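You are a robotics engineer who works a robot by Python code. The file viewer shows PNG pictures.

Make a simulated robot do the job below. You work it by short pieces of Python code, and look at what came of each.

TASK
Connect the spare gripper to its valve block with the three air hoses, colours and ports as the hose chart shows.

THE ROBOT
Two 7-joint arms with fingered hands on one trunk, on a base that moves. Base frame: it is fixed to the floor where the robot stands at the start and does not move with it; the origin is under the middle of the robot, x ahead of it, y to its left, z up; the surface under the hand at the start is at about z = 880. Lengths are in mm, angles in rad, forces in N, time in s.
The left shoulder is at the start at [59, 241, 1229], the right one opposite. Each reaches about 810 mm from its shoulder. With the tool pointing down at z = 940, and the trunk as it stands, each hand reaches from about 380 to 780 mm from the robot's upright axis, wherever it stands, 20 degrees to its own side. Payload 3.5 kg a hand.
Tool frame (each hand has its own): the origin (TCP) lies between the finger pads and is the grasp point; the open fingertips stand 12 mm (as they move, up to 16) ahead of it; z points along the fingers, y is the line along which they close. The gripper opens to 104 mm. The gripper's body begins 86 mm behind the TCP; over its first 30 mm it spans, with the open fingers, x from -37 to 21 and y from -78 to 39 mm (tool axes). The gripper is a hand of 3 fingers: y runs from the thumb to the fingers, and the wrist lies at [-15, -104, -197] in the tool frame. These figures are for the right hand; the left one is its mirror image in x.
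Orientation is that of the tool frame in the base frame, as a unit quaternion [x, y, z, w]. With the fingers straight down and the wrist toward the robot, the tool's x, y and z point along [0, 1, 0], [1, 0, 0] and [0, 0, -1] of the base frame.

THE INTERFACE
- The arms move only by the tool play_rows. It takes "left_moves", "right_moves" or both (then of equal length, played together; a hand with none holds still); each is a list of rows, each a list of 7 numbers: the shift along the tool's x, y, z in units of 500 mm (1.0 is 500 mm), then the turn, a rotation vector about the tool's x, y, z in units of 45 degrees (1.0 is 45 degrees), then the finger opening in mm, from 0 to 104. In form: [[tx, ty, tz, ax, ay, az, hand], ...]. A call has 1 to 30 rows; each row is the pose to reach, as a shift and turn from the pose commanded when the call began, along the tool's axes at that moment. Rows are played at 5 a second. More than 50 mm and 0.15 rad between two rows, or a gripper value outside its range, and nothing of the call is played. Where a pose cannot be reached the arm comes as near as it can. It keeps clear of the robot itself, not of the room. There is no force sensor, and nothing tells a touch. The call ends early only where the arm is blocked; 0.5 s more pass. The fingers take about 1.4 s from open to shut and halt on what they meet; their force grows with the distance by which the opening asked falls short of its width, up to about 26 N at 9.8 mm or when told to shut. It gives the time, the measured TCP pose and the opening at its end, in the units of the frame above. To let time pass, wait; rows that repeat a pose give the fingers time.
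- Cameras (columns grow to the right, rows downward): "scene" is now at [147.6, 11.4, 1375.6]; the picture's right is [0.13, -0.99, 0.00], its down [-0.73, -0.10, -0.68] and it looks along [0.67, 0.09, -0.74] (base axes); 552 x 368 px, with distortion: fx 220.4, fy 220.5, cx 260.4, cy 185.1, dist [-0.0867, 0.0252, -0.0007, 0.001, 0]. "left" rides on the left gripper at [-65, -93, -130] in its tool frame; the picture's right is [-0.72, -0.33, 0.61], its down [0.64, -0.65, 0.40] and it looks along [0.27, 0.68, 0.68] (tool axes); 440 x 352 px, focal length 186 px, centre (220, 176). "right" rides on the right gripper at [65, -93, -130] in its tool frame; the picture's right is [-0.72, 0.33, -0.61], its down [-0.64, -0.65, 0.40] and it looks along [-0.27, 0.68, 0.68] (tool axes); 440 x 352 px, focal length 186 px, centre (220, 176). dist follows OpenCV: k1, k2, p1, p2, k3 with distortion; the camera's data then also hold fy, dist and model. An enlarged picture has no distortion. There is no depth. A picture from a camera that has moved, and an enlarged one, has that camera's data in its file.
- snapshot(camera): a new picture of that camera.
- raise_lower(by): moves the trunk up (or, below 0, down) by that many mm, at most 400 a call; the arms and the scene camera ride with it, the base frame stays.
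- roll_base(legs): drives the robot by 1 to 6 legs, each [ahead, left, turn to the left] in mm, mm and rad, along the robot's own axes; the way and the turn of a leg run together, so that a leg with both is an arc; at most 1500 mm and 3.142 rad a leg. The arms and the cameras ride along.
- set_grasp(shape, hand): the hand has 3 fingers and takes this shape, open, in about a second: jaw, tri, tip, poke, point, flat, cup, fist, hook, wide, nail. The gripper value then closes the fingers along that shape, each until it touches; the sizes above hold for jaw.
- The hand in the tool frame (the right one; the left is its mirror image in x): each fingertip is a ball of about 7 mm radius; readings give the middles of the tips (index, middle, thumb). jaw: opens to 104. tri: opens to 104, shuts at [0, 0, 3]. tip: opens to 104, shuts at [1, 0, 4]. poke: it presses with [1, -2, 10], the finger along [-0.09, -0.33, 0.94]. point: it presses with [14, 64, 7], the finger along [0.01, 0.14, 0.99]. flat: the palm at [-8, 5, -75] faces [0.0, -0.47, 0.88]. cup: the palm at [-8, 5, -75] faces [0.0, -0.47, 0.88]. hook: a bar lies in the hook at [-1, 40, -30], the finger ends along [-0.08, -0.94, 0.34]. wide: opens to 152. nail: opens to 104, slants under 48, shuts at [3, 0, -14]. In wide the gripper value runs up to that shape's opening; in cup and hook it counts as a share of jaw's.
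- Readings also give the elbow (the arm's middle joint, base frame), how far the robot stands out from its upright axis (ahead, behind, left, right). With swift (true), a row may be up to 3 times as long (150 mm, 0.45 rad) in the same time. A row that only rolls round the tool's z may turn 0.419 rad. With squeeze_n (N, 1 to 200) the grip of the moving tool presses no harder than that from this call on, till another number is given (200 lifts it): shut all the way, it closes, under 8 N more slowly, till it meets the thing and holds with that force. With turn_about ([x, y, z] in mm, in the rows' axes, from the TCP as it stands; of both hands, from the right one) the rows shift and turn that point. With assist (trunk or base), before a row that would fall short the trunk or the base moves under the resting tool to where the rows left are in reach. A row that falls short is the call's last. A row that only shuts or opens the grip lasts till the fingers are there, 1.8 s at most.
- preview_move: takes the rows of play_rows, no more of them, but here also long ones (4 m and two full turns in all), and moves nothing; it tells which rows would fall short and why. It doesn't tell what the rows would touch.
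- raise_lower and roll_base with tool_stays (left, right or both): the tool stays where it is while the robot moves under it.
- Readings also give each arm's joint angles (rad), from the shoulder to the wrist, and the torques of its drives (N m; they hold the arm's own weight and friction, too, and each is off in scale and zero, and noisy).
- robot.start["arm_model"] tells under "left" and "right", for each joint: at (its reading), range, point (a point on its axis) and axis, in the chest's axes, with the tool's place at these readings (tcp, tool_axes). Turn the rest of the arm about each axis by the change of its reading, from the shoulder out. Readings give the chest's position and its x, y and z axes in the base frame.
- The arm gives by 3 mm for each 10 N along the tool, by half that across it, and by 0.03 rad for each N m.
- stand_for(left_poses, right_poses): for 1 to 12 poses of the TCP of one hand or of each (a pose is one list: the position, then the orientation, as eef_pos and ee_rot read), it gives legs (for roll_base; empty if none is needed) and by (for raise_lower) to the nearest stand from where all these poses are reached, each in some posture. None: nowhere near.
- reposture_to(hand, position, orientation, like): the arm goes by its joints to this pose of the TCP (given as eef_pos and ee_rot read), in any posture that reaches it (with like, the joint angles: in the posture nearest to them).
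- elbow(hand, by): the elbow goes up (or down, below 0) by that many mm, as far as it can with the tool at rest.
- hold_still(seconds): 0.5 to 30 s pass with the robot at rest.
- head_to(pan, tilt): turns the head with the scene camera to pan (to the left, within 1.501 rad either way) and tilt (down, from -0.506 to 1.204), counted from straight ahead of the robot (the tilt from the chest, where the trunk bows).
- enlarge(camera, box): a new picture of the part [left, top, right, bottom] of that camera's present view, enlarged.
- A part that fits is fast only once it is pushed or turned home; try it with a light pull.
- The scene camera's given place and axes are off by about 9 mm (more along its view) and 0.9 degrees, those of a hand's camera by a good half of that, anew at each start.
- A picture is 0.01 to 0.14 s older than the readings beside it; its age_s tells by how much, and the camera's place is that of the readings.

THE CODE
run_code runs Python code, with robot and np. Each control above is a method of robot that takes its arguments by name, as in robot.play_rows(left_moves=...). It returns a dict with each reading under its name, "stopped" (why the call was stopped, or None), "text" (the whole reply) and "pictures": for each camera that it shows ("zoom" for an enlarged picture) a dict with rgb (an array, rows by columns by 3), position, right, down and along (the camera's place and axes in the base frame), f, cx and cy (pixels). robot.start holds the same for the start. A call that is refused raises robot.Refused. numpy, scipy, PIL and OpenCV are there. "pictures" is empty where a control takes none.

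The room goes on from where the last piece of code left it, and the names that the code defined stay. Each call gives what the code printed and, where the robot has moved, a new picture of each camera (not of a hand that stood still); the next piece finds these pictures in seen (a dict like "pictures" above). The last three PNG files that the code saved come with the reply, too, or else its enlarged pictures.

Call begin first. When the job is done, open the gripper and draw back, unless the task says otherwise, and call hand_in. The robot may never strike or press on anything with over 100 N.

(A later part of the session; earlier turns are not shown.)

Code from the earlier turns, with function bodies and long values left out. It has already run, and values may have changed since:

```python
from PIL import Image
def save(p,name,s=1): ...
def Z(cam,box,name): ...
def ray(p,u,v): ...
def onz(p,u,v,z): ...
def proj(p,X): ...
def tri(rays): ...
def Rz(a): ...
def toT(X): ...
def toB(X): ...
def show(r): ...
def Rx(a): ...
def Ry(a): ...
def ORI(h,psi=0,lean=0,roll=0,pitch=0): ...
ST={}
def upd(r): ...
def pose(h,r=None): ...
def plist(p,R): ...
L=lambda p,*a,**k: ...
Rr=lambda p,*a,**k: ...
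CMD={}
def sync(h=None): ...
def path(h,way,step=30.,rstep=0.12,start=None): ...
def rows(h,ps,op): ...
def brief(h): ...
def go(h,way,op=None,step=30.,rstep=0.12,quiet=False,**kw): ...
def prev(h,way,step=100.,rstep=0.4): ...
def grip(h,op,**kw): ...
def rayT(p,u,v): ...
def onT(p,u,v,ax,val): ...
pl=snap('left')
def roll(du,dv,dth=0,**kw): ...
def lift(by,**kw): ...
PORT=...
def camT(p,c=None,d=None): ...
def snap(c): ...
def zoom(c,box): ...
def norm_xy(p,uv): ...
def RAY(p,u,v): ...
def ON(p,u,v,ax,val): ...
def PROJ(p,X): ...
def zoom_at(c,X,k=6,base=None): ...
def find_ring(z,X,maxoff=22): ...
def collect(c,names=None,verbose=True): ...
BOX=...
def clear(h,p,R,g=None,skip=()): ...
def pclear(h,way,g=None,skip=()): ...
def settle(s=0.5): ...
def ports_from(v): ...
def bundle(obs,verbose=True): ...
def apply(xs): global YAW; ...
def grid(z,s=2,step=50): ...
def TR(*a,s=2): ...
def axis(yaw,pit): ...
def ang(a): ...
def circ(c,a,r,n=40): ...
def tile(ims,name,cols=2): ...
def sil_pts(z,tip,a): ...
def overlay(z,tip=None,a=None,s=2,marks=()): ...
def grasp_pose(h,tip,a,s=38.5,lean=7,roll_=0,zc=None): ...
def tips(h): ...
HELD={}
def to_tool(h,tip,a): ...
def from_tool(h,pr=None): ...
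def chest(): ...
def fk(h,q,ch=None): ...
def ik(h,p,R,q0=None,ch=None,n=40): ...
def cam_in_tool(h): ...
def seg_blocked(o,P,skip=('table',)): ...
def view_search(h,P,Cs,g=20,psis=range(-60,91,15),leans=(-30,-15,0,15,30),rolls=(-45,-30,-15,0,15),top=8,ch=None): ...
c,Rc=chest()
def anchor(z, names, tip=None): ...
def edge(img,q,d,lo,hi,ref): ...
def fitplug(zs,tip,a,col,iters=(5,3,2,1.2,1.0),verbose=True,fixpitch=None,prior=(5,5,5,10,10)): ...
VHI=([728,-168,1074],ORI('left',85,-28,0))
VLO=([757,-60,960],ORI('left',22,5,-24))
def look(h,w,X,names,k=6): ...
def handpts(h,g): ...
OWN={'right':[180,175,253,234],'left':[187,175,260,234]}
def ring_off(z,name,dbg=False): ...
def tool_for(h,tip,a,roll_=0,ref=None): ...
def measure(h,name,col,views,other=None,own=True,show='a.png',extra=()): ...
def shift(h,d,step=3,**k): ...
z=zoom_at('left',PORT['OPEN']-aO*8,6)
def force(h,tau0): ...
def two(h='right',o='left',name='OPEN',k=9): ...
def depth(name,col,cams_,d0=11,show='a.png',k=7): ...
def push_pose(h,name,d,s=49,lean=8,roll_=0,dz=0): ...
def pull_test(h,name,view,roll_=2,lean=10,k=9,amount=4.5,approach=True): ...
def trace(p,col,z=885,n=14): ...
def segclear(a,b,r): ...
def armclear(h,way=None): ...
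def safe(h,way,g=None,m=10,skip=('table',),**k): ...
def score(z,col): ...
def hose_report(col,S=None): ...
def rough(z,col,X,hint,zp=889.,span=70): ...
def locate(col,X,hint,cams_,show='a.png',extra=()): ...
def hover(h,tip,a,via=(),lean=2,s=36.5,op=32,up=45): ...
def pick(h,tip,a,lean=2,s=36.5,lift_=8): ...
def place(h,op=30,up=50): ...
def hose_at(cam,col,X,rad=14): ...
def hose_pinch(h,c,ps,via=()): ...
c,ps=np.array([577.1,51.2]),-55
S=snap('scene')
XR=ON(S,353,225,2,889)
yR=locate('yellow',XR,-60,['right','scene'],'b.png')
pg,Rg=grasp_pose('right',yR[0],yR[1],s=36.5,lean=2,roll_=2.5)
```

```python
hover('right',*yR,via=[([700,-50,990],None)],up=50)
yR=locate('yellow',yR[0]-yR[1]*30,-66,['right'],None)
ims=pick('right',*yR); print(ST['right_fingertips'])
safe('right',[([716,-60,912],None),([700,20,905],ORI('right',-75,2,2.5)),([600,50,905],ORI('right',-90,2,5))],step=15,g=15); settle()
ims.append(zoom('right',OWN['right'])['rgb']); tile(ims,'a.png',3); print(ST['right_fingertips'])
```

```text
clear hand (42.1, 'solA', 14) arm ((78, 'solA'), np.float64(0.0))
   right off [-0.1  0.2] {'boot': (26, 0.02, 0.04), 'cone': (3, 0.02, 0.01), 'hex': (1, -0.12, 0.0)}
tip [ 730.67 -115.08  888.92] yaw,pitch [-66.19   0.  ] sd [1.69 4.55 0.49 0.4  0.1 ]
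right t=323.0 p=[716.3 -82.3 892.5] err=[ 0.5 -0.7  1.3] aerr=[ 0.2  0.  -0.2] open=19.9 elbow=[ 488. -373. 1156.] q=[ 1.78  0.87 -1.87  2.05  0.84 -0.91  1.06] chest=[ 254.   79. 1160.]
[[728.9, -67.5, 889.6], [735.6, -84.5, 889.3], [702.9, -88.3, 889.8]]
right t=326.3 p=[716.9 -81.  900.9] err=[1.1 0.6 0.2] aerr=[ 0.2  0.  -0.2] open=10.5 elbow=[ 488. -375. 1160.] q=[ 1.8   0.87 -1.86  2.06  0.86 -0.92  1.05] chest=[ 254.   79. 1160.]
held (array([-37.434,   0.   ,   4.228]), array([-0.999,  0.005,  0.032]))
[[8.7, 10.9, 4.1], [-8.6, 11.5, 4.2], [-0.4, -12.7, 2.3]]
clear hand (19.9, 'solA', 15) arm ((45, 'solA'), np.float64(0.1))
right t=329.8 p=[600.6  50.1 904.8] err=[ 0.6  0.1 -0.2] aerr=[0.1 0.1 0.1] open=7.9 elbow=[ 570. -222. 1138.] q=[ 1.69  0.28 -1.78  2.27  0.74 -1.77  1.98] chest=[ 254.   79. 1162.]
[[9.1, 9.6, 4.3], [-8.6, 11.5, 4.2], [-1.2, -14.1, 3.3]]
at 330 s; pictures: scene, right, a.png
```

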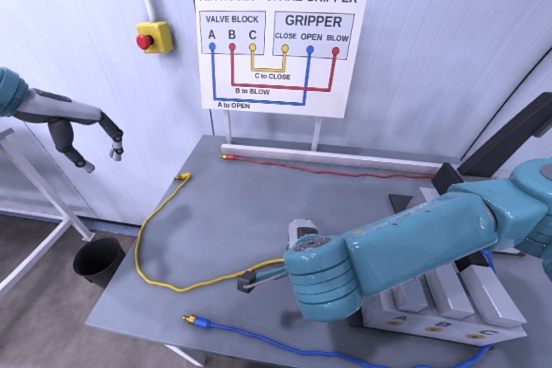

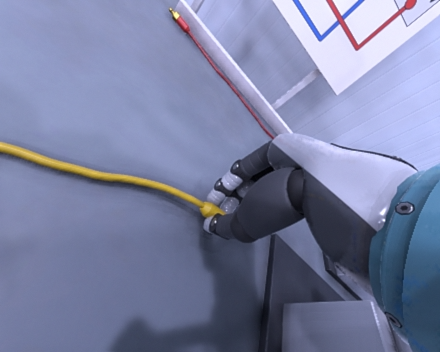

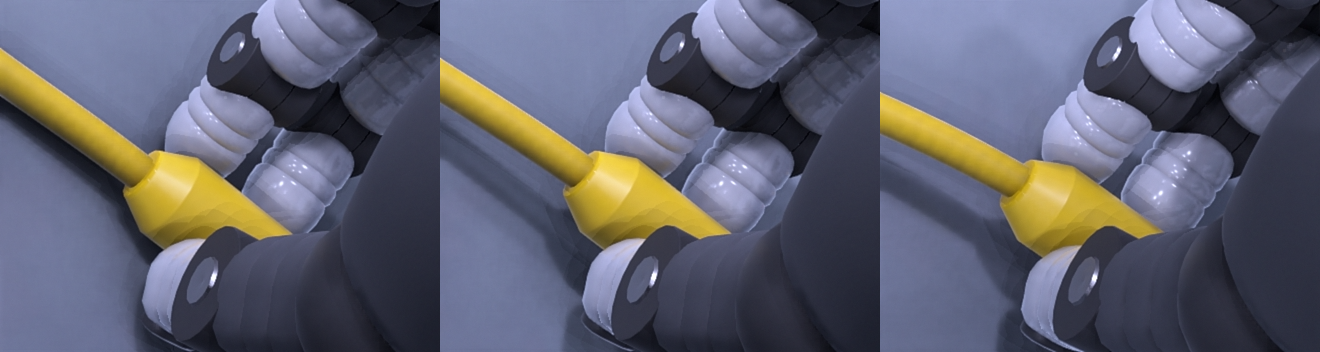

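```python
def gap(h):
    f=np.array(ST[h+'_fingertips']); return round((f[0,1]+f[1,1])/2-f[2,1],1)
go('right',[([600,35,894],ORI('right',-90,2,2.5))],step=4); grip('right',26,quiet=True); shift('right',[0,0,14],step=6,quiet=True); settle(); sync('right')
t,a=from_tool('right'); t[2]=889
yR=locate('yellow',t-a*30,-90,['right'],None)
def pick(h,tip,a,lean=2,s=36.5,lift_=8,sq=5,press=1.5):
    tip=np.r_[tip[:2],889.4]; pg,Rg=grasp_pose(h,tip,a,s=s,lean=lean,roll_=2.5 if h=='right' else -2.5)
    c=pclear(h,[(pg,Rg)],None,('table',)); assert c[0]>2,c
    go(h,[(pg+[0,0,14],Rg)],step=12,quiet=True); settle(); e=pose(h)[0]-CMD[h][0]; CMD[h]=(CMD[h][0]+e*0.5,CMD[h][1])
    go(h,[(pg+[0,0,-press],Rg)],step=4,quiet=True); grip(h,21,quiet=True); brief(h); print(tips(h).round(1).tolist())
    grip(h,0,squeeze_n=sq,quiet=True); settle(1.0); print('gap',gap(h),ST[h+'_opening']); HELD[h]=to_tool(h,tip,a); HELD[h]=(np.array([HELD[h][0][0],0.,HELD[h][0][2]]),HELD[h][1])
    im=[zoom(h,OWN[h])['rgb']]; shift(h,[0,0,lift_+press],step=3,quiet=True); settle(); brief(h); print('gap',gap(h),'held',HELD[h]); im.append(zoom(h,OWN[h])['rgb']); return im
ims=pick('right',*yR,press=2.0)
settle(8); print(gap('right'),ST['right_opening'],ST['right_fingertips']); ims.append(zoom('right',OWN['right'])['rgb']); tile(ims,'a.png',3)
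```

```text
right t=331.8 p=[600.1  35.5 893.6] err=[ 0.1  0.5 -0.4] aerr=[-0.2 -0.1 -0.2] open=10.2 elbow=[ 564. -235. 1136.] q=[ 1.68  0.34 -1.8   2.28  0.74 -1.72  1.95] chest=[ 254.   79. 1162.]
   right off [-0. -0.] {'boot': (3, 0.04, 0.02)}
tip [623.22  19.83 888.99] yaw,pitch [-42.64   0.  ] sd [3.31 3.44 0.5  1.89 0.1 ]
right t=339.0 p=[596.8  44.3 891.6] err=[ 0.6 -0.2  0.9] aerr=[-0.2  0.1  0. ] open=20.4 elbow=[ 535. -313. 1156.] q=[ 1.76  0.62 -1.9   2.3   0.72 -0.98  1.14] chest=[ 253.   79. 1164.]
[[602.0, 61.6, 889.4], [613.7, 49.7, 890.3], [588.3, 37.3, 890.8]]
gap 21.7 5.0
right t=342.8 p=[595.7  44.8 900.2] err=[-0.5  0.2 -0.5] aerr=[-0.1  0.1  0.1] open=3.7 elbow=[ 531. -316. 1163.] q=[ 1.78  0.62 -1.88  2.31  0.75 -0.98  1.14] chest=[ 253.   79. 1164.]
gap 21.7 held (array([-37.526,   0.   ,   4.93 ]), array([-0.999, -0.002,  0.035]))
21.7 3.7 [[9.6, 4.5, 4.5], [-7.6, 10.7, 4.5], [-0.6, -14.1, 4.0]]
at 351 s; pictures: scene, right, a.png
```

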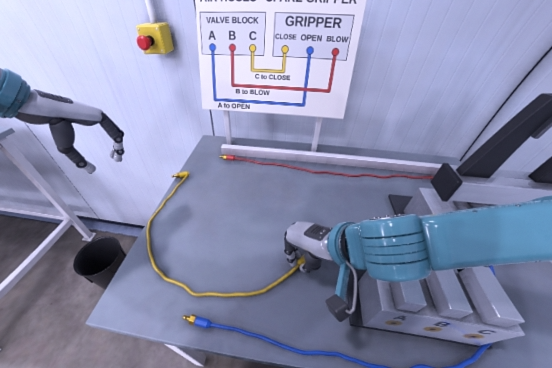

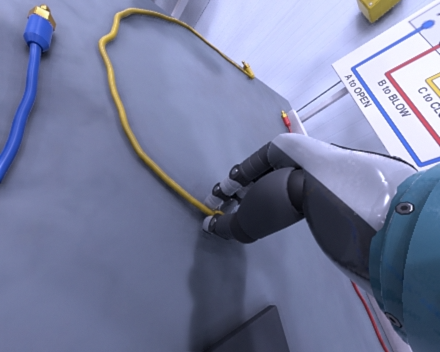

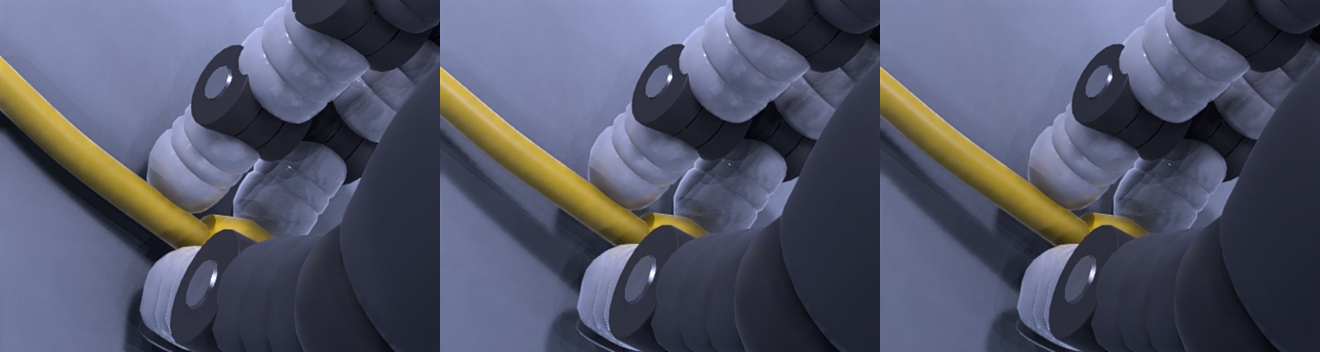

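```python
p,R=CMD['right']; go('right',[([p[0],p[1],893],None)],step=3,quiet=True); grip('right',34,quiet=True)
safe('right',[([p[0],p[1],935],None),([590,60,975],ORI('right',-60,0,0))],step=15); settle()
S=snap('scene'); save(zoom_at('scene',[610,30,889],4),'a.png',1.5)
yR=locate('yellow',[615,25,889],-60,['right','scene'],'b.png')
```

```text
clear hand (48.7, 'solA', 16) arm ((57, 'solA'), np.float64(0.0))
right t=354.9 p=[588.8  60.5 975.1] err=[-1.2  0.5  0.1] aerr=[-0.   0.2  0.1] open=35.2 elbow=[ 545. -279. 1218.] q=[ 1.94  0.49 -1.73  2.33  1.02 -1.26  1.45] chest=[ 251.   79. 1165.]
   right off [-0.3  0.2] {'boot': (25, 0.05, 0.24), 'cone': (3, 0.19, 0.03), 'nose': (5, -0.0, 0.03), 'tip': (3, 0.0, 0.0)}
   scene off [0. 0.] {}
tip [628.84   3.68 888.86] yaw,pitch [-49.   0.] sd [0.89 0.81 0.48 0.2  0.1 ]
at 355 s; pictures: scene, right, a.png, b.png
```

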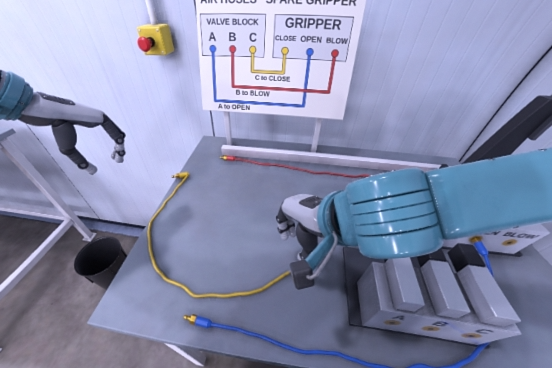

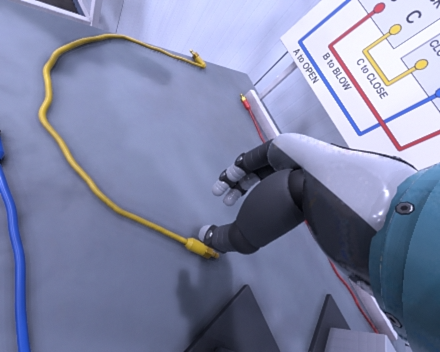

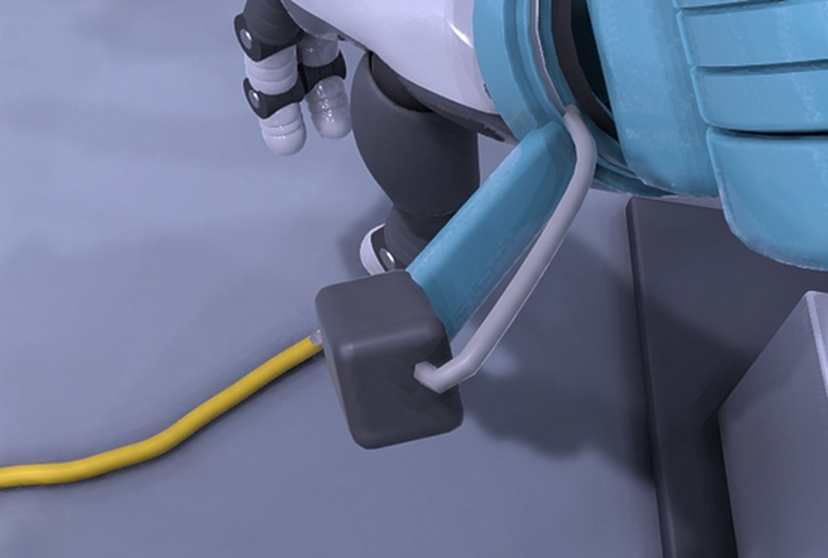

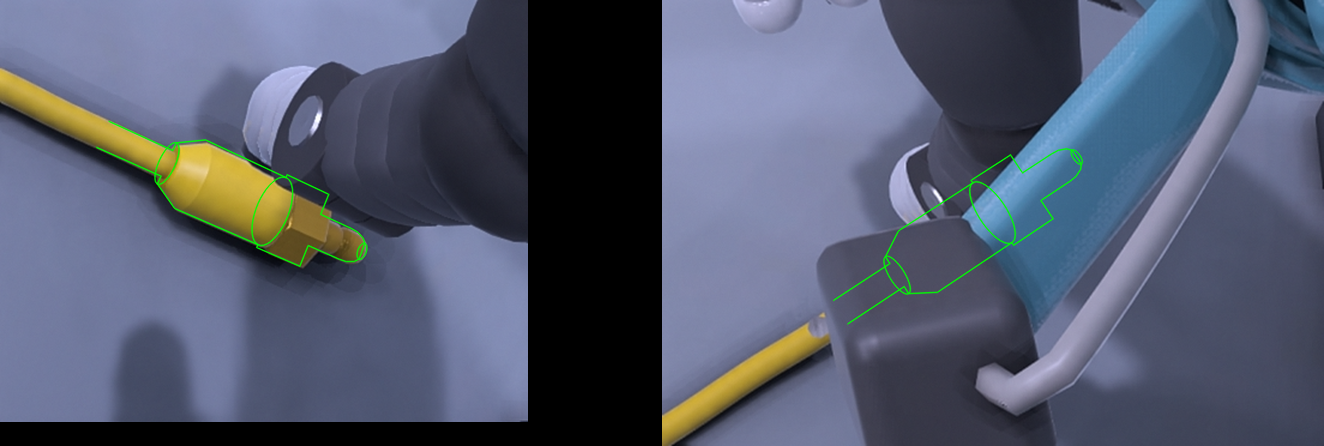

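```python
hover('right',*yR,up=30,s=35)
ims=pick('right',*yR,s=35,press=2.0)
settle(8); print(gap('right'),ST['right_opening'],ST['right_fingertips']); ims.append(zoom('right',OWN['right'])['rgb']); tile(ims,'a.png',3)
```

```text
clear hand (52.8, 'valve', 14) arm ((64, 'solA'), np.float64(0.0))
right t=361.0 p=[606.   31.8 893.3] err=[0.3 1.8 2.6] aerr=[0.  0.2 0.1] open=20.1 elbow=[ 527. -317. 1160.] q=[ 1.75  0.64 -1.9   2.3   0.69 -1.03  1.23] chest=[ 251.   80. 1168.]
[[613.8, 49.5, 890.0], [624.4, 36.4, 892.1], [593.5, 20.8, 889.6]]
gap 26.2 8.0
right t=365.1 p=[606.   29.8 902.1] err=[ 0.3 -0.3  1.4] aerr=[ 0.1  0.2 -0. ] open=7.3 elbow=[ 529. -320. 1165.] q=[ 1.77  0.65 -1.89  2.31  0.72 -1.03  1.22] chest=[ 251.   80. 1167.]
gap 24.5 held (array([-36.378,   0.   ,   5.333]), array([-1.   , -0.001,  0.029]))
24.5 7.2 [[9.5, 10.6, 5.8], [-7.4, 11.7, 3.1], [0.3, -13.4, 2.6]]
at 373 s; pictures: scene, right, a.png
```

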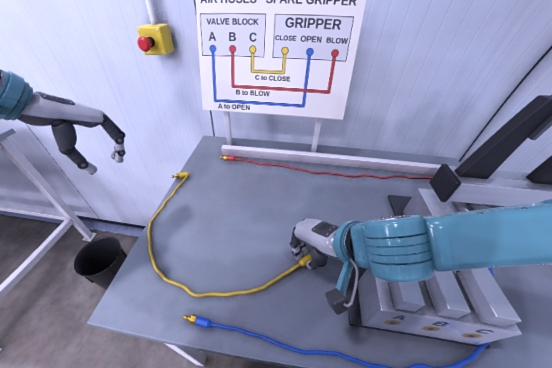

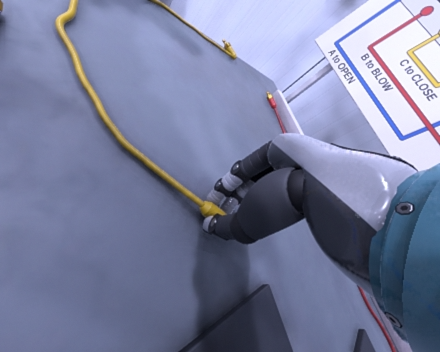

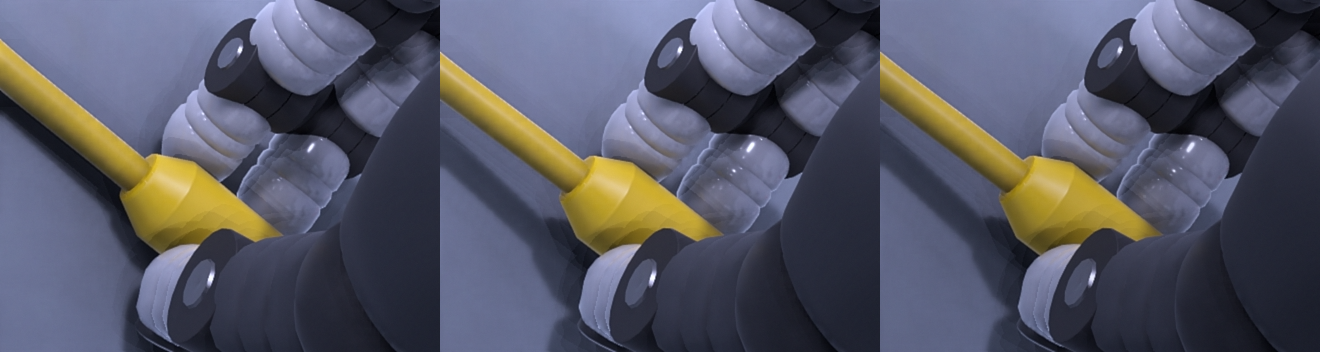

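```python
safe('right',[([600,25,910],ORI('right',-70,2,14))],step=10,g=15)
roll(-142,0); settle(); brief('right'); print(gap('right'))
u=455
way=[([u,-20,912],ORI('right',-80,2,20)),([u-2,-150,912],ORI('right',-85,2,22)),([u-4,-285,920],ORI('right',-80,2,22))]
print(pclear('right',way,15,('table',)),armclear('right',way)); r=prev('right',way)
```

```text
clear hand (40.0, 'valve', 14) arm ((32, 'solA'), np.float64(1.2))
right t=374.5 p=[600.2  26.4 910.9] err=[0.2 1.4 0.9] aerr=[ 0.1 -0.   0. ] open=7.2 elbow=[ 537. -299. 1123.] q=[ 1.61  0.56 -1.86  2.47  0.34 -1.53  1.67] chest=[ 251.   78. 1168.]
base [49.4 78.9] 0.3 stopped None stands [508.0, 240.0, 603.0, 445.0]
right t=376.7 p=[458.   25.8 909.9] err=[-0.2  0.1 -0.4] aerr=[-0.1  0.1 -0. ] open=7.2 elbow=[ 395. -299. 1124.] q=[ 1.61  0.56 -1.86  2.47  0.34 -1.53  1.67] chest=[ 108.   80. 1168.]
26.0
(9.0, 'valve', 4) ((45, 'wall'), np.float64(55.0))
preview right 5 : right hand would fall short: row 1, 2, 3, 4, 5 (row 1: joint 4 at its end (1 is at the shoulder); short by 28.0 mm and 0.122 rad; another posture of the arm reaches the last pose; with assist the robot looks for a place from which the rows are in reach)
right fingertips at the last pose, as now bent (base frame): [[516.0, -145.0, 919.0], [523.0, -161.0, 921.0], [497.0, -163.0, 912.0]]
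at 377 s; pictures: scene, right, left
```

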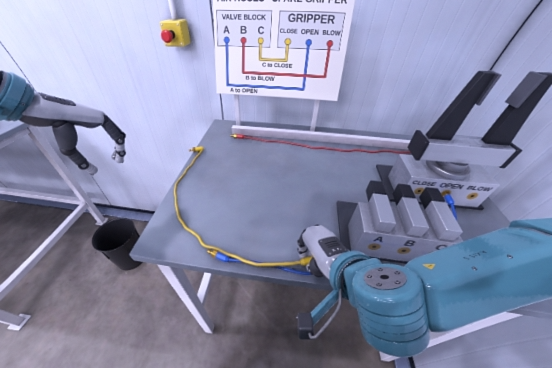

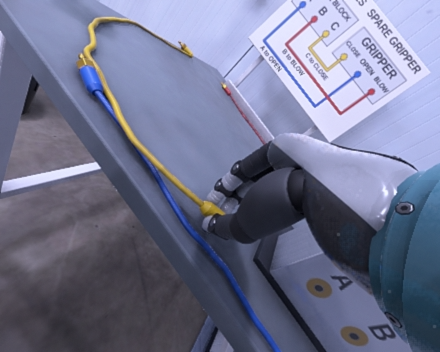

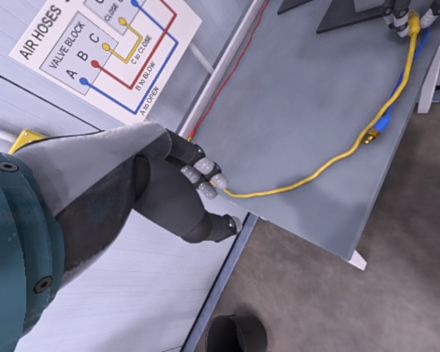

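```python
for uv in((845,308),(660,308),(900,0),(620,80)): print(ON(pl,uv[0]/2,uv[1]/2,2,0).round(0),ON(pl,uv[0]/2,uv[1]/2,2,880).round(0))
z=zoom_at('scene',[480,200,885],3); save(z,'a.png',1.6)
S=snap('scene')
print('blue L',ON(S,222,257,2,889))
c,Rc=chest()
for du in(-60,-90,-120):
    q=np.array(ST['right_joint angles']);out=[]
    for p,R in way:
        q,e,J=ik('right',np.array(p,float),R,q,ch=(c+[du,0,0],Rc)); out.append((round(e),q[3].round(2)))
    print(du,out)
```

```text
Traceback (most recent call last):
  File "code85", line 2, in <module>
    for uv in((845,308),(660,308),(900,0),(620,80)): print(ON(pl,uv[0]/2,uv[1]/2,2,0).round(0),ON(pl,uv[0]/2,uv[1]/2,2,880).round(0))
                                                           ~~^^^^^^^^^^^^^^^^^^^^^^^^
  File "code16", line 23, in ON
    o,d=RAY(p,u,v); return o+d*(val-o[ax])/d[ax]
        ~~~^^^^^^^
  File "code16", line 21, in RAY
    o,R=camT(p); d=R@np.r_[norm_xy(p,[u,v])[0],1]; return o,d/np.linalg.norm(d)
        ~~~~^^^
  File "code16", line 8, in camT
    if d is None: d=CAL[c or p['cam']]
                             ~^^^^^^^
KeyError: 'cam'
at 377 s; pictures: none, as the robot has not moved
```

```python
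pl['cam']='left'
for uv in((845,308),(660,308),(900,0),(620,80)): print(ON(pl,uv[0]/2,uv[1]/2,2,0).round(0),ON(pl,uv[0]/2,uv[1]/2,2,880).round(0))
z=zoom_at('scene',[480,200,885],3); save(z,'a.png',1.6)
S=snap('scene')
print('blue L',ON(S,222,257,2,889))
c,Rc=chest()
for du in(-60,-90,-120):
    q=np.array(ST['right_joint angles']);out=[]
    for p,R in way:
        q,e,J=ik('right',np.array(p,float),R,q,ch=(c+[du,0,0],Rc)); out.append((round(e),q[3].round(2)))
    print(du,out)
```

```text
[-631.   58.    0.] [101. 388. 880.]
[-636. -475.    0.] [ 99. 265. 880.]
[-2358.  -200.     0.] [-295.  328.  880.]
[-3512. -2201.     0.] [-560. -130.  880.]
blue L [446.742 206.567 889.   ]
-60 [(0, np.float64(2.39)), (6, np.float64(2.46)), (0, np.float64(2.3))]
-90 [(0, np.float64(2.28)), (0, np.float64(2.38)), (0, np.float64(2.21))]
-120 [(0, np.float64(2.18)), (0, np.float64(2.27)), (0, np.float64(2.11))]
at 377 s; pictures: a.png
```

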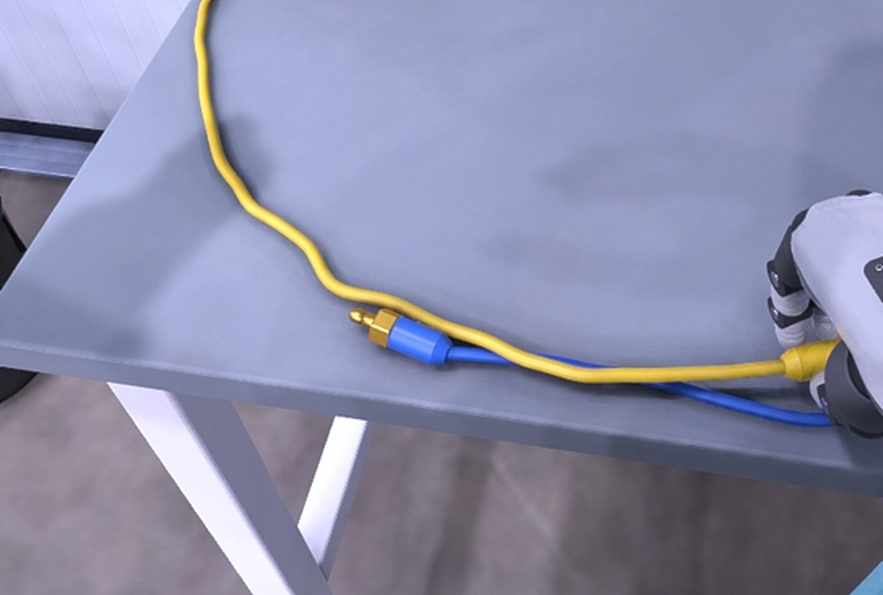

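```python
roll(-95,0,tool_stays='right'); settle(); brief('right')
way=[([458,-20,912],ORI('right',-80,2,22)),([453,-60,912],ORI('right',-85,2,26)),([451,-150,912],ORI('right',-85,2,26))]
prev('right',way); safe('right',way,g=15,m=8,step=12); print(gap('right'))
save(zoom('right',OWN['right']),'a.png')
```

```text
base [-38.9  76.5] -0.0 stopped None stands [547.0, 240.0, 603.0, 450.0]
right t=379.8 p=[459.   26.3 910.2] err=[ 0.2 -0.1  1.3] aerr=[0. 0. 0.] open=7.3 elbow=[ 302. -305. 1136.] q=[ 1.66  0.59 -1.81  2.16  0.44 -1.22  1.5 ] chest=[  15.   80. 1168.]
preview right 3 : every row is in reach
right fingertips at the last pose, as now bent (base frame): [[483.0, -16.0, 913.0], [488.0, -32.0, 914.0], [464.0, -32.0, 904.0]]
clear hand (12.1, 'valve', 1) arm ((82, 'wall'), np.float64(0.0))
right t=383.4 p=[ 450.7 -150.3  912.5] err=[-0.3 -0.3  0.5] aerr=[ 0.1 -0.  -0.1] open=7.3 elbow=[ 182. -424. 1134.] q=[ 1.6   1.14 -1.94  2.4  -0.01 -1.18  1.66] chest=[  17.   79. 1165.]
25.0
at 384 s; pictures: scene, right, left, a.png
```

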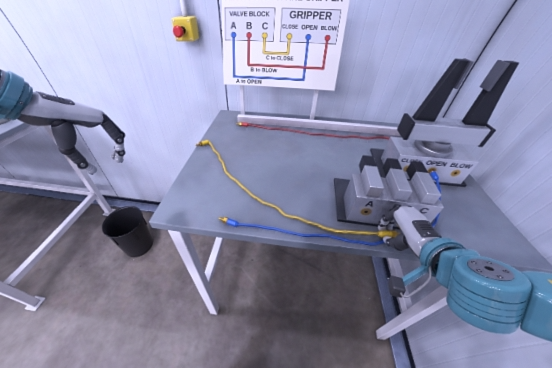

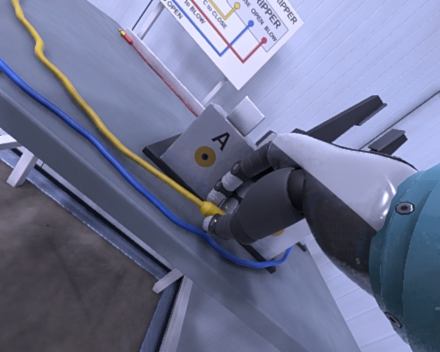

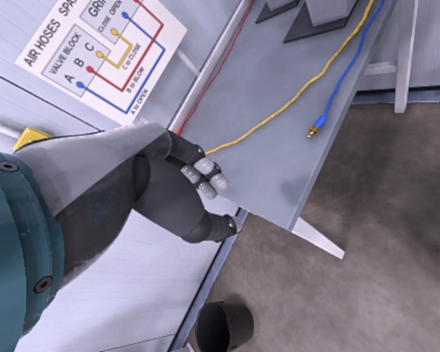

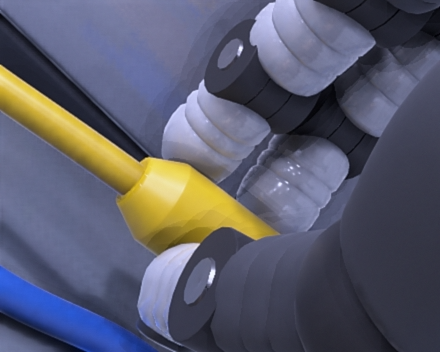

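```python
way=[([450,-230,920],ORI('right',-85,2,26)),([452,-310,935],ORI('right',-80,2,20)),([485,-350,955],ORI('right',-55,2,8))]
prev('right',way); safe('right',way,g=15,m=8,step=12); print(gap('right'),ST['stands out'])
save(zoom('right',OWN['right']),'a.png')
```

```text
preview right 4 : every row is in reach
right fingertips at the last pose, as now bent (base frame): [[560.0, -198.0, 952.0], [573.0, -209.0, 954.0], [550.0, -223.0, 951.0]]
clear hand (14.1, 'valve', 1) arm ((41, 'wall'), np.float64(0.4))
right t=390.3 p=[ 484.6 -349.1  956.2] err=[-0.4  0.9  1.2] aerr=[-0.2 -0.1 -0.2] open=7.2 elbow=[ 106. -456. 1164.] q=[ 1.7   1.44 -1.64  1.62  1.95 -0.76 -0.61] chest=[  15.   81. 1170.]
25.0 [574.0, 240.0, 603.0, 597.0]
at 390 s; pictures: scene, right, a.png
```

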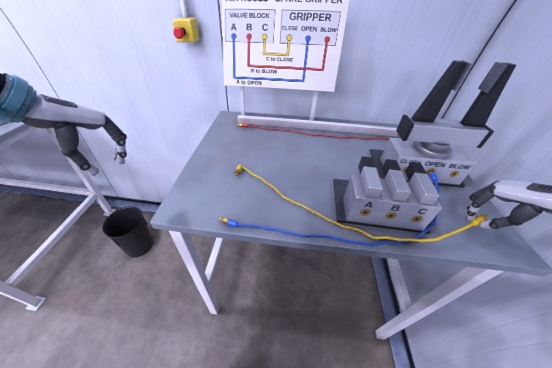

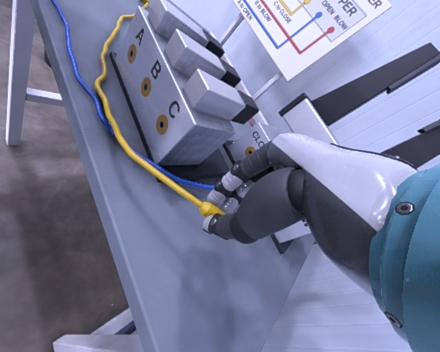

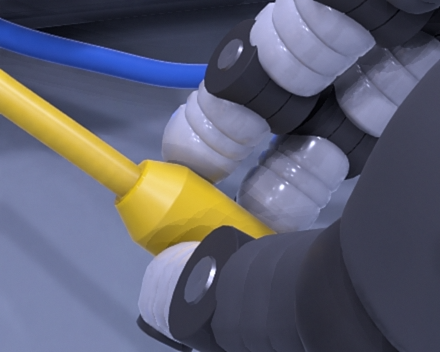

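```python
safe('right',[([490,-350,962],ORI('right',-35,2,0))],g=15,step=10)
roll(105,0); print(pose('right')[0],gap('right'))
roll(127,0,tool_stays='right'); settle(); brief('right'); print(gap('right'))
save(zoom('right',OWN['right']),'a.png')
aC=axis(YAW['CLOSE'],0); HELD['right']=(np.array([-36.4,-1.5,5.0]),np.array([-1,-0.02,0.03]))
BOX['plugOPEN']=([640,-343,922],[682,-325,940])
for rl in(0,10,15,20,25,30):
    for pit in(2,):
        print(rl,[clear('right',*tool_for('right',PORT['CLOSE']+aC*d,axis(YAW['CLOSE'],pit),rl),12,('table',)) for d in(-15,-8,7)])
```

```text
clear hand (53.2, 'valve', 3) arm ((58, 'wall'), np.float64(0.1))
right t=391.6 p=[ 489.1 -350.4  963. ] err=[-0.9 -0.4  1. ] aerr=[ 0.1 -0.  -0. ] open=7.2 elbow=[ 157. -437. 1172.] q=[ 1.85  1.25 -1.73  1.35  2.13 -1.11 -1.01] chest=[  16.   80. 1164.]
base [63.6 84.6] 0.0 stopped None stands [574.0, 240.0, 603.0, 589.0]
[ 595.799 -350.445  962.8  ] 24.4
base [190.4  82. ] 0.2 stopped None stands [508.0, 240.0, 603.0, 607.0]
right t=396.9 p=[ 595.8 -350.5  963. ] err=[ 0.5 -0.  -0.2] aerr=[0. 0. 0.] open=7.1 elbow=[ 264. -466. 1158.] q=[ 1.84  1.68 -1.66  1.87  2.03 -1.11 -0.9 ] chest=[ 248.   80. 1164.]
24.4
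0 [(-7.1, 'solC', 9), (-0.1, 'solC', 9), (8.2, 'gfingR', 16)]
10 [(-3.4, 'solC', 6), (3.1, 'solC', 6), (7.1, 'gfingR', 16)]
15 [(-0.2, 'solC', 6), (4.9, 'solC', 6), (6.0, 'cross', 16)]
20 [(4.0, 'solC', 6), (7.9, 'solC', 6), (-1.8, 'cross', 16)]
25 [(8.5, 'solC', 6), (8.4, 'cross', 16), (-6.6, 'cross', 16)]
30 [(11.2, 'plugOPEN', 8), (7.9, 'cross', 16), (-6.9, 'cross', 16)]
at 397 s; pictures: scene, right, left, a.png
```

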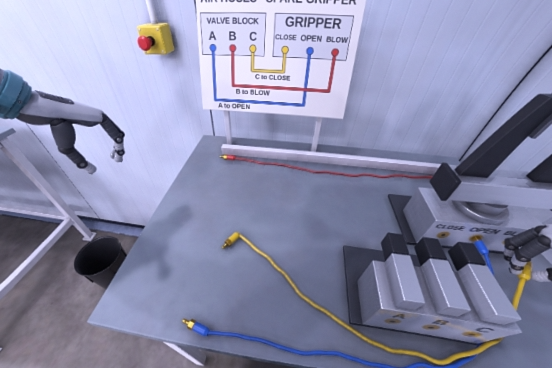

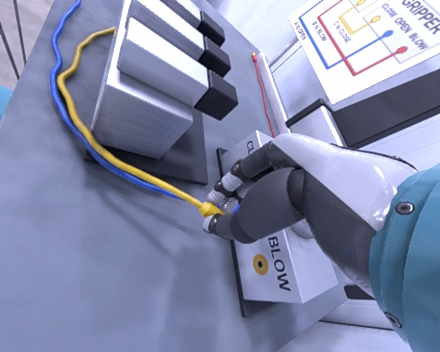

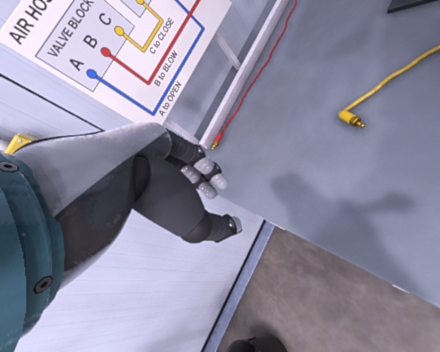

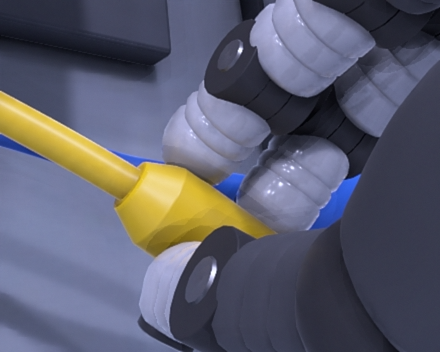

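```python
safe('left',[([700,150,1060],ORI('left',35,5,-10)),VLO],op=20,step=40)
pre=tool_for('right',PORT['CLOSE']-aC*9,axis(YAW['CLOSE'],2),16); print(pre[0])
mid=tool_for('right',PORT['CLOSE']+[-13,-45,30],axis(-10,2),16)
way=[([612,-340,965],ORI('right',-22,2,10)),mid,(pre[0]+[0,-12,18],pre[1]),pre]
for i in range(4): print(pclear('right',way[:i+1],12,('table',)))
prev('right',way)
```

```text
clear hand (104.4, 'vplate', 2) arm ((168, 'table'), np.float64(0.2))
left t=400.4 p=[757.5 -61.5 962.4] err=[ 0.5 -1.5  2.4] aerr=[ 0.1 -0.2 -0. ] open=18.4 elbow=[ 572.  343. 1175.] q=[ 1.81  0.17 -1.88  1.43  1.23 -0.25  0.4 ] chest=[ 249.   80. 1164.]
[ 635.414 -265.173  933.853]
(20.0, 'plugOPEN', 1)
(13.9, 'plugOPEN', 2)
(13.9, 'plugOPEN', 2)
(4.7, 'solC', 6)
preview right 4 : every row is in reach
right fingertips at the last pose, as now bent (base frame): [[671.0, -83.0, 931.0], [688.0, -78.0, 933.0], [687.0, -104.0, 927.0]]
at 400 s; pictures: scene, left
```

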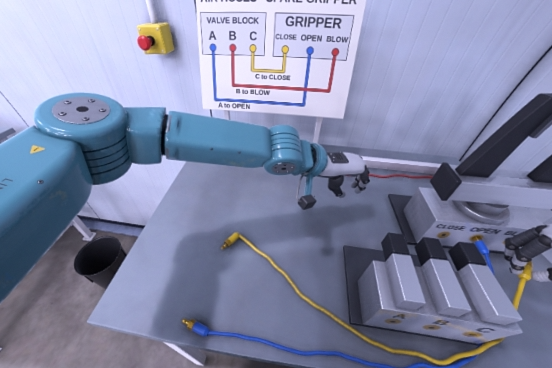

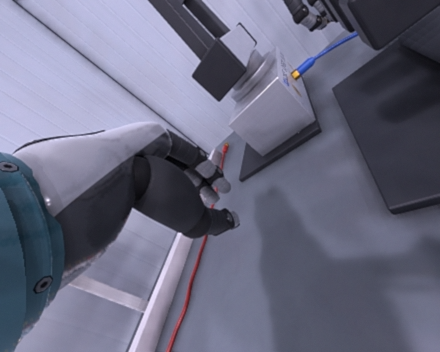

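```python
go('right',way[:3],step=8,rstep=0.05); settle(); brief('right'); print(gap('right'))
t,a=from_tool('right'); z=zoom_at('left',t-a*15,4); z2=zoom('right',OWN['right']); z3=zoom_at('scene',t-a*25,5)
tile([overlay(z,t,a,1.3,['CLOSE']),overlay(z2,t,a,1.3),overlay(z3,t,a,1.3)],'a.png',3)
```

```text
right t=404.0 p=[ 637.4 -276.   950.6] err=[ 2.   1.2 -1.3] aerr=[-0.  -0.2 -0.1] open=7.1 elbow=[ 366. -447. 1162.] q=[ 1.72  1.33 -1.72  1.49  2.52 -1.32 -1.68] chest=[ 250.   79. 1167.]
right t=404.6 p=[ 637.6 -276.   950.5] err=[ 2.2  1.1 -1.4] aerr=[ 0.1 -0.2 -0.1] open=7.1 elbow=[ 368. -445. 1159.] q=[ 1.72  1.33 -1.72  1.49  2.52 -1.32 -1.68] chest=[ 250.   79. 1167.]
24.4
at 405 s; pictures: scene, right
```

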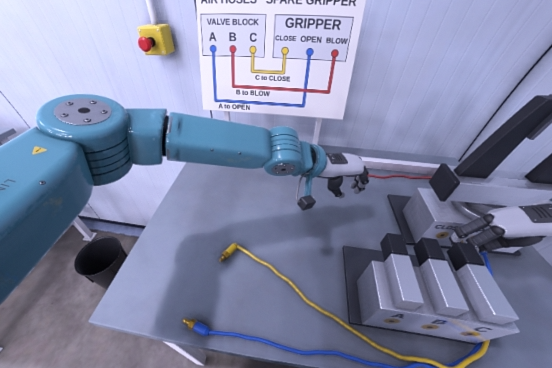

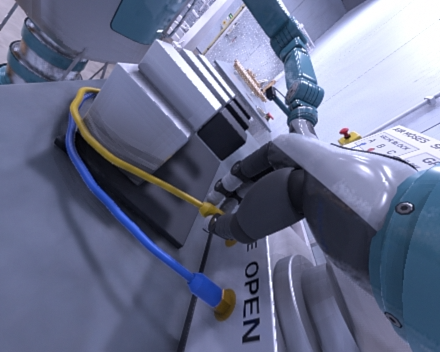

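```python
def tile(ims,name,cols=2):
    h=max(i.shape[0] for i in ims);w=max(i.shape[1] for i in ims);rows_=(len(ims)+cols-1)//cols
    T=np.zeros((h*rows_,w*min(cols,len(ims)),3),np.uint8)
    for k,i in enumerate(ims): T[k//cols*h:k//cols*h+i.shape[0],k%cols*w:k%cols*w+i.shape[1]]=i
    im=Image.fromarray(T)
    if im.width>1700: im=im.resize((1700,int(im.height*1700/im.width)),Image.LANCZOS)
    im.save(name)
sync('right'); go('right',[pre],step=5); settle(); brief('right')
t,a=measure('right','CLOSE','yellow',[None,VHI])
```

```text
right t=407.0 p=[ 633.5 -265.8  934. ] err=[-1.9 -0.6  0.1] aerr=[-0.  -0.2 -0.1] open=7.5 elbow=[ 367. -448. 1157.] q=[ 1.68  1.33 -1.73  1.53  2.52 -1.26 -1.69] chest=[ 250.   79. 1167.]
right t=407.5 p=[ 633.6 -265.8  934.2] err=[-1.8 -0.7  0.3] aerr=[ 0.1 -0.2 -0.1] open=7.5 elbow=[ 367. -448. 1157.] q=[ 1.68  1.33 -1.73  1.53  2.52 -1.26 -1.69] chest=[ 250.   79. 1167.]
left anchor None
left anchor [-0.52  1.11]
own anchor OPEN [ 0.425 -0.196]
   left off [ 1.6 -0.2] {'boot': (15, 0.01, 0.21), 'hex': (4, -0.17, 0.04), 'nose': (8, 0.01, 0.02), 'tip': (3, 0.05, 0.0)}
   left off [-0. -0.] {'boot': (1, 0.02, 0.0), 'hex': (1, -0.42, 0.0), 'nose': (8, 0.03, 0.04), 'tip': (3, -0.05, 0.0)}
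   right off [ 0.1 -0.1] {'boot': (16, 0.01, 0.19), 'cone': (3, 0.09, 0.02)}
tip [ 671.57 -265.51  934.5 ] yaw,pitch [0.9  9.27] sd [0.16 0.23 0.41 0.36 0.22]
along -9.53  lateral(left+) -1.08  height 3.33 | yaw err 0.26 pitch 9.27 held (array([-37.845,   0.04 ,   3.531]), array([-0.996,  0.021, -0.091])) open 8.1
at 410 s; pictures: scene, right, left, a.png
```

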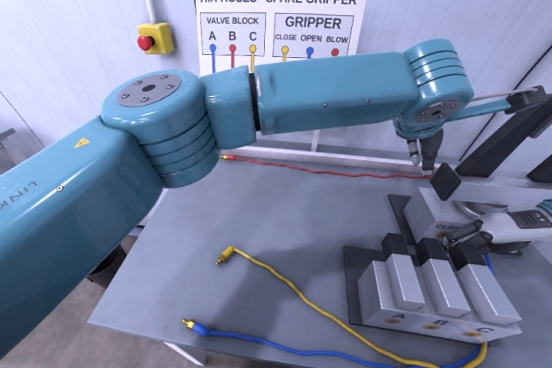

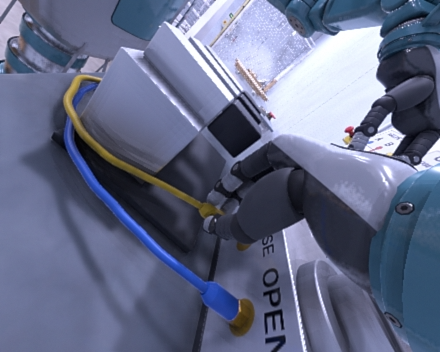

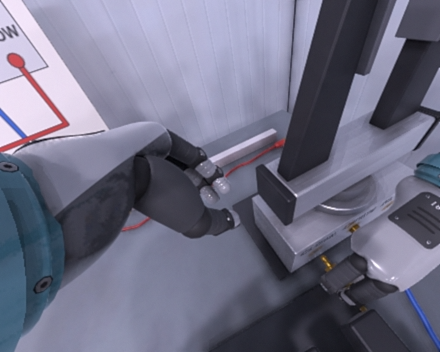

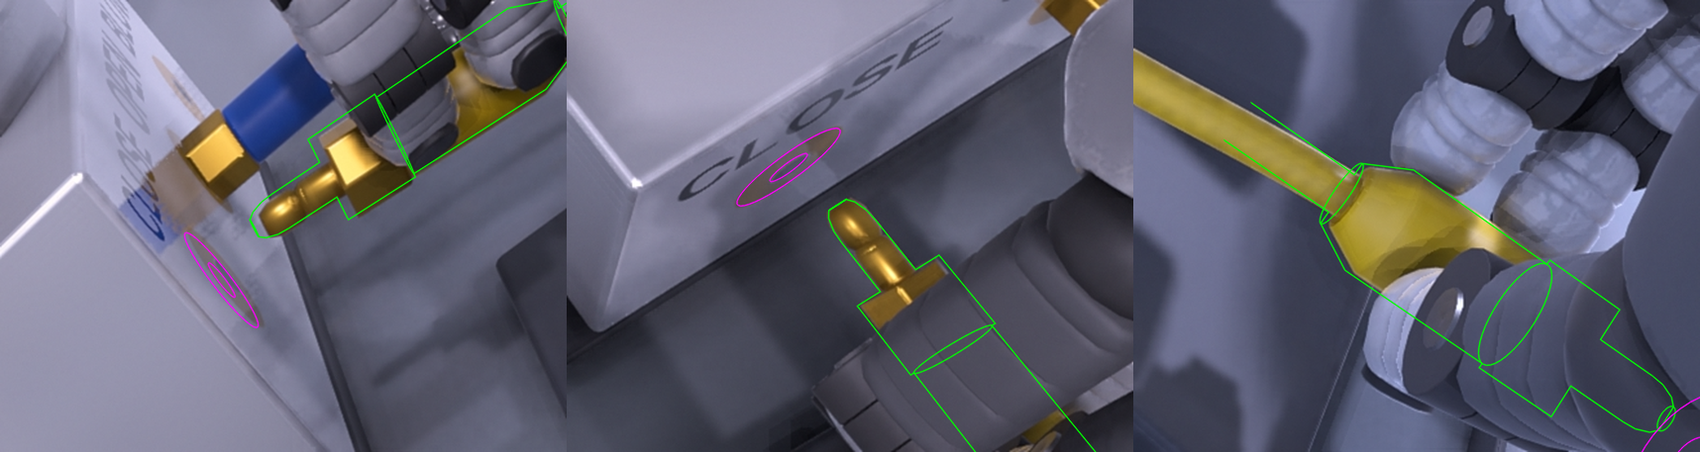

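```python
VLO2=([722,-55,960],ORI('left',22,5,-24))
shift('right',aC*6.5+[0,1.1,-3.0],step=3); settle()
t,a=measure('right','CLOSE','yellow',[None,VLO2])
```

```text
right t=411.3 p=[ 640.2 -265.3  932. ] err=[-1.7 -1.3  1.1] aerr=[-0.1  0.1 -0.1] open=7.5 elbow=[ 375. -446. 1155.] q=[ 1.72  1.3  -1.77  1.5   2.54 -1.26 -1.7 ] chest=[ 250.   79. 1164.]
left anchor None
left anchor None
own anchor OPEN [-0.654 -0.088]
   left off [-0.   0.8] {'boot': (4, 0.04, 0.29), 'nose': (8, -0.0, 0.02), 'tip': (3, 0.02, 0.0)}
   left off [-0.9 -0.5] {'boot': (16, 0.02, 0.07), 'hex': (1, -0.28, 0.0), 'nose': (8, -0.0, 0.02), 'tip': (3, -0.02, 0.0)}
   right off [-0.1  0.1] {'boot': (17, 0.08, 0.29), 'cone': (3, 0.08, 0.07)}
tip [ 678.02 -262.84  930.51] yaw,pitch [1.78 9.04] sd [0.49 0.57 0.5  0.34 0.24]
along -3.04  lateral(left+) 1.52  height -0.66 | yaw err 1.13 pitch 9.04 held (array([-37.686,   1.027,   5.248]), array([-0.996,  0.034, -0.083])) open 7.5
at 415 s; pictures: scene, right, left, a.png
```

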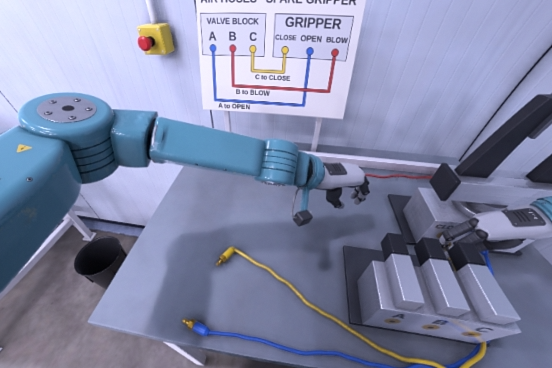

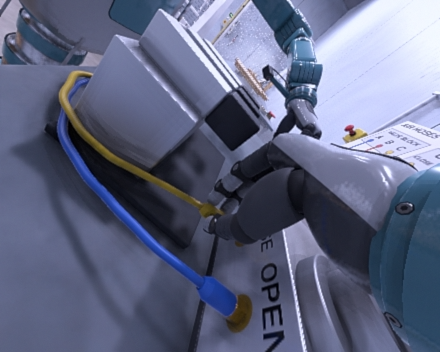

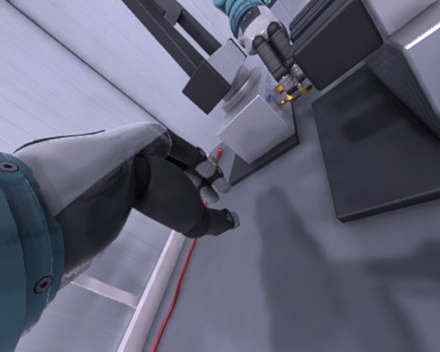

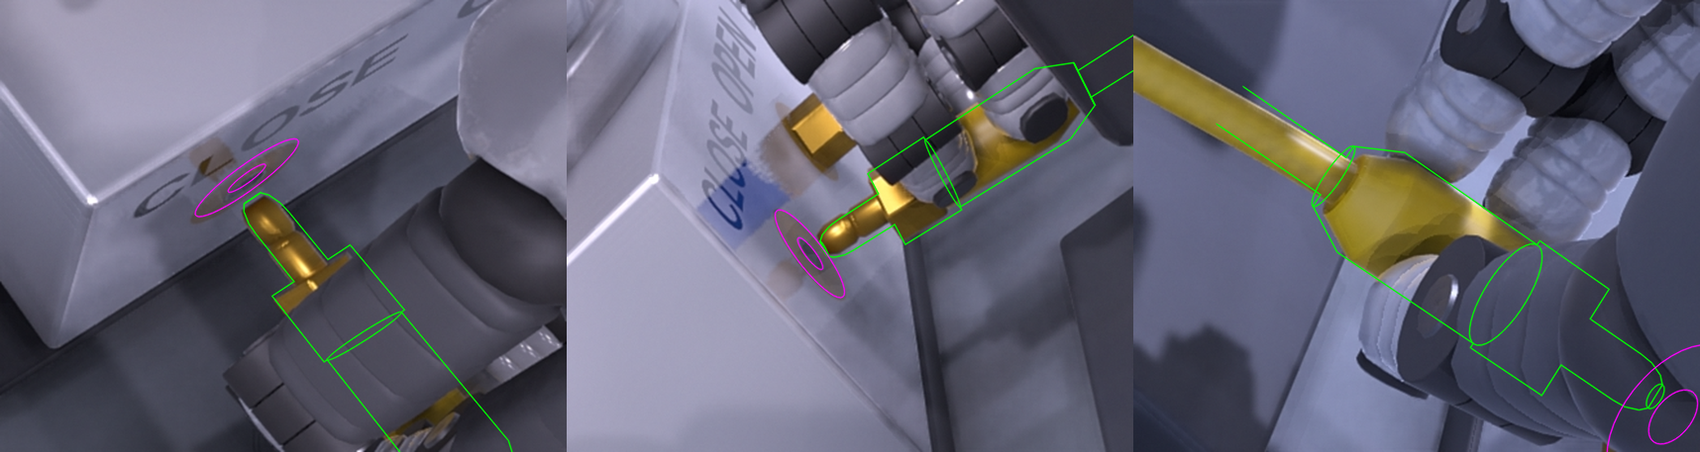

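```python
tau0=ST['right_joint torques']; ims=[]
shift('right',[0,-1.2,0.5],quiet=True); shift('right',aC*7,step=2); print(force('right',tau0)); two(name='CLOSE',k=8)
shift('right',aC*2+[0,0,3.5],step=1.5); print(force('right',tau0)); two(name='CLOSE',k=8)
tile(ims,'a.png')
```

```text
right t=416.6 p=[ 647.1 -266.7  932. ] err=[-1.8 -1.6  0.6] aerr=[-0.1  0.1 -0.1] open=7.5 elbow=[ 382. -443. 1151.] q=[ 1.71  1.28 -1.77  1.47  2.54 -1.27 -1.7 ] chest=[ 249.   80. 1166.]
[ 1.7 -0.  -1.2]
right t=417.4 p=[ 648.2 -266.3  935.8] err=[-2.8 -1.2  0.9] aerr=[-0.2  0.3 -0.1] open=7.5 elbow=[ 386. -441. 1156.] q=[ 1.72  1.28 -1.76  1.46  2.54 -1.28 -1.7 ] chest=[ 249.   79. 1166.]
[5.3 0.3 1.1]
at 417 s; pictures: scene, right, a.png
```

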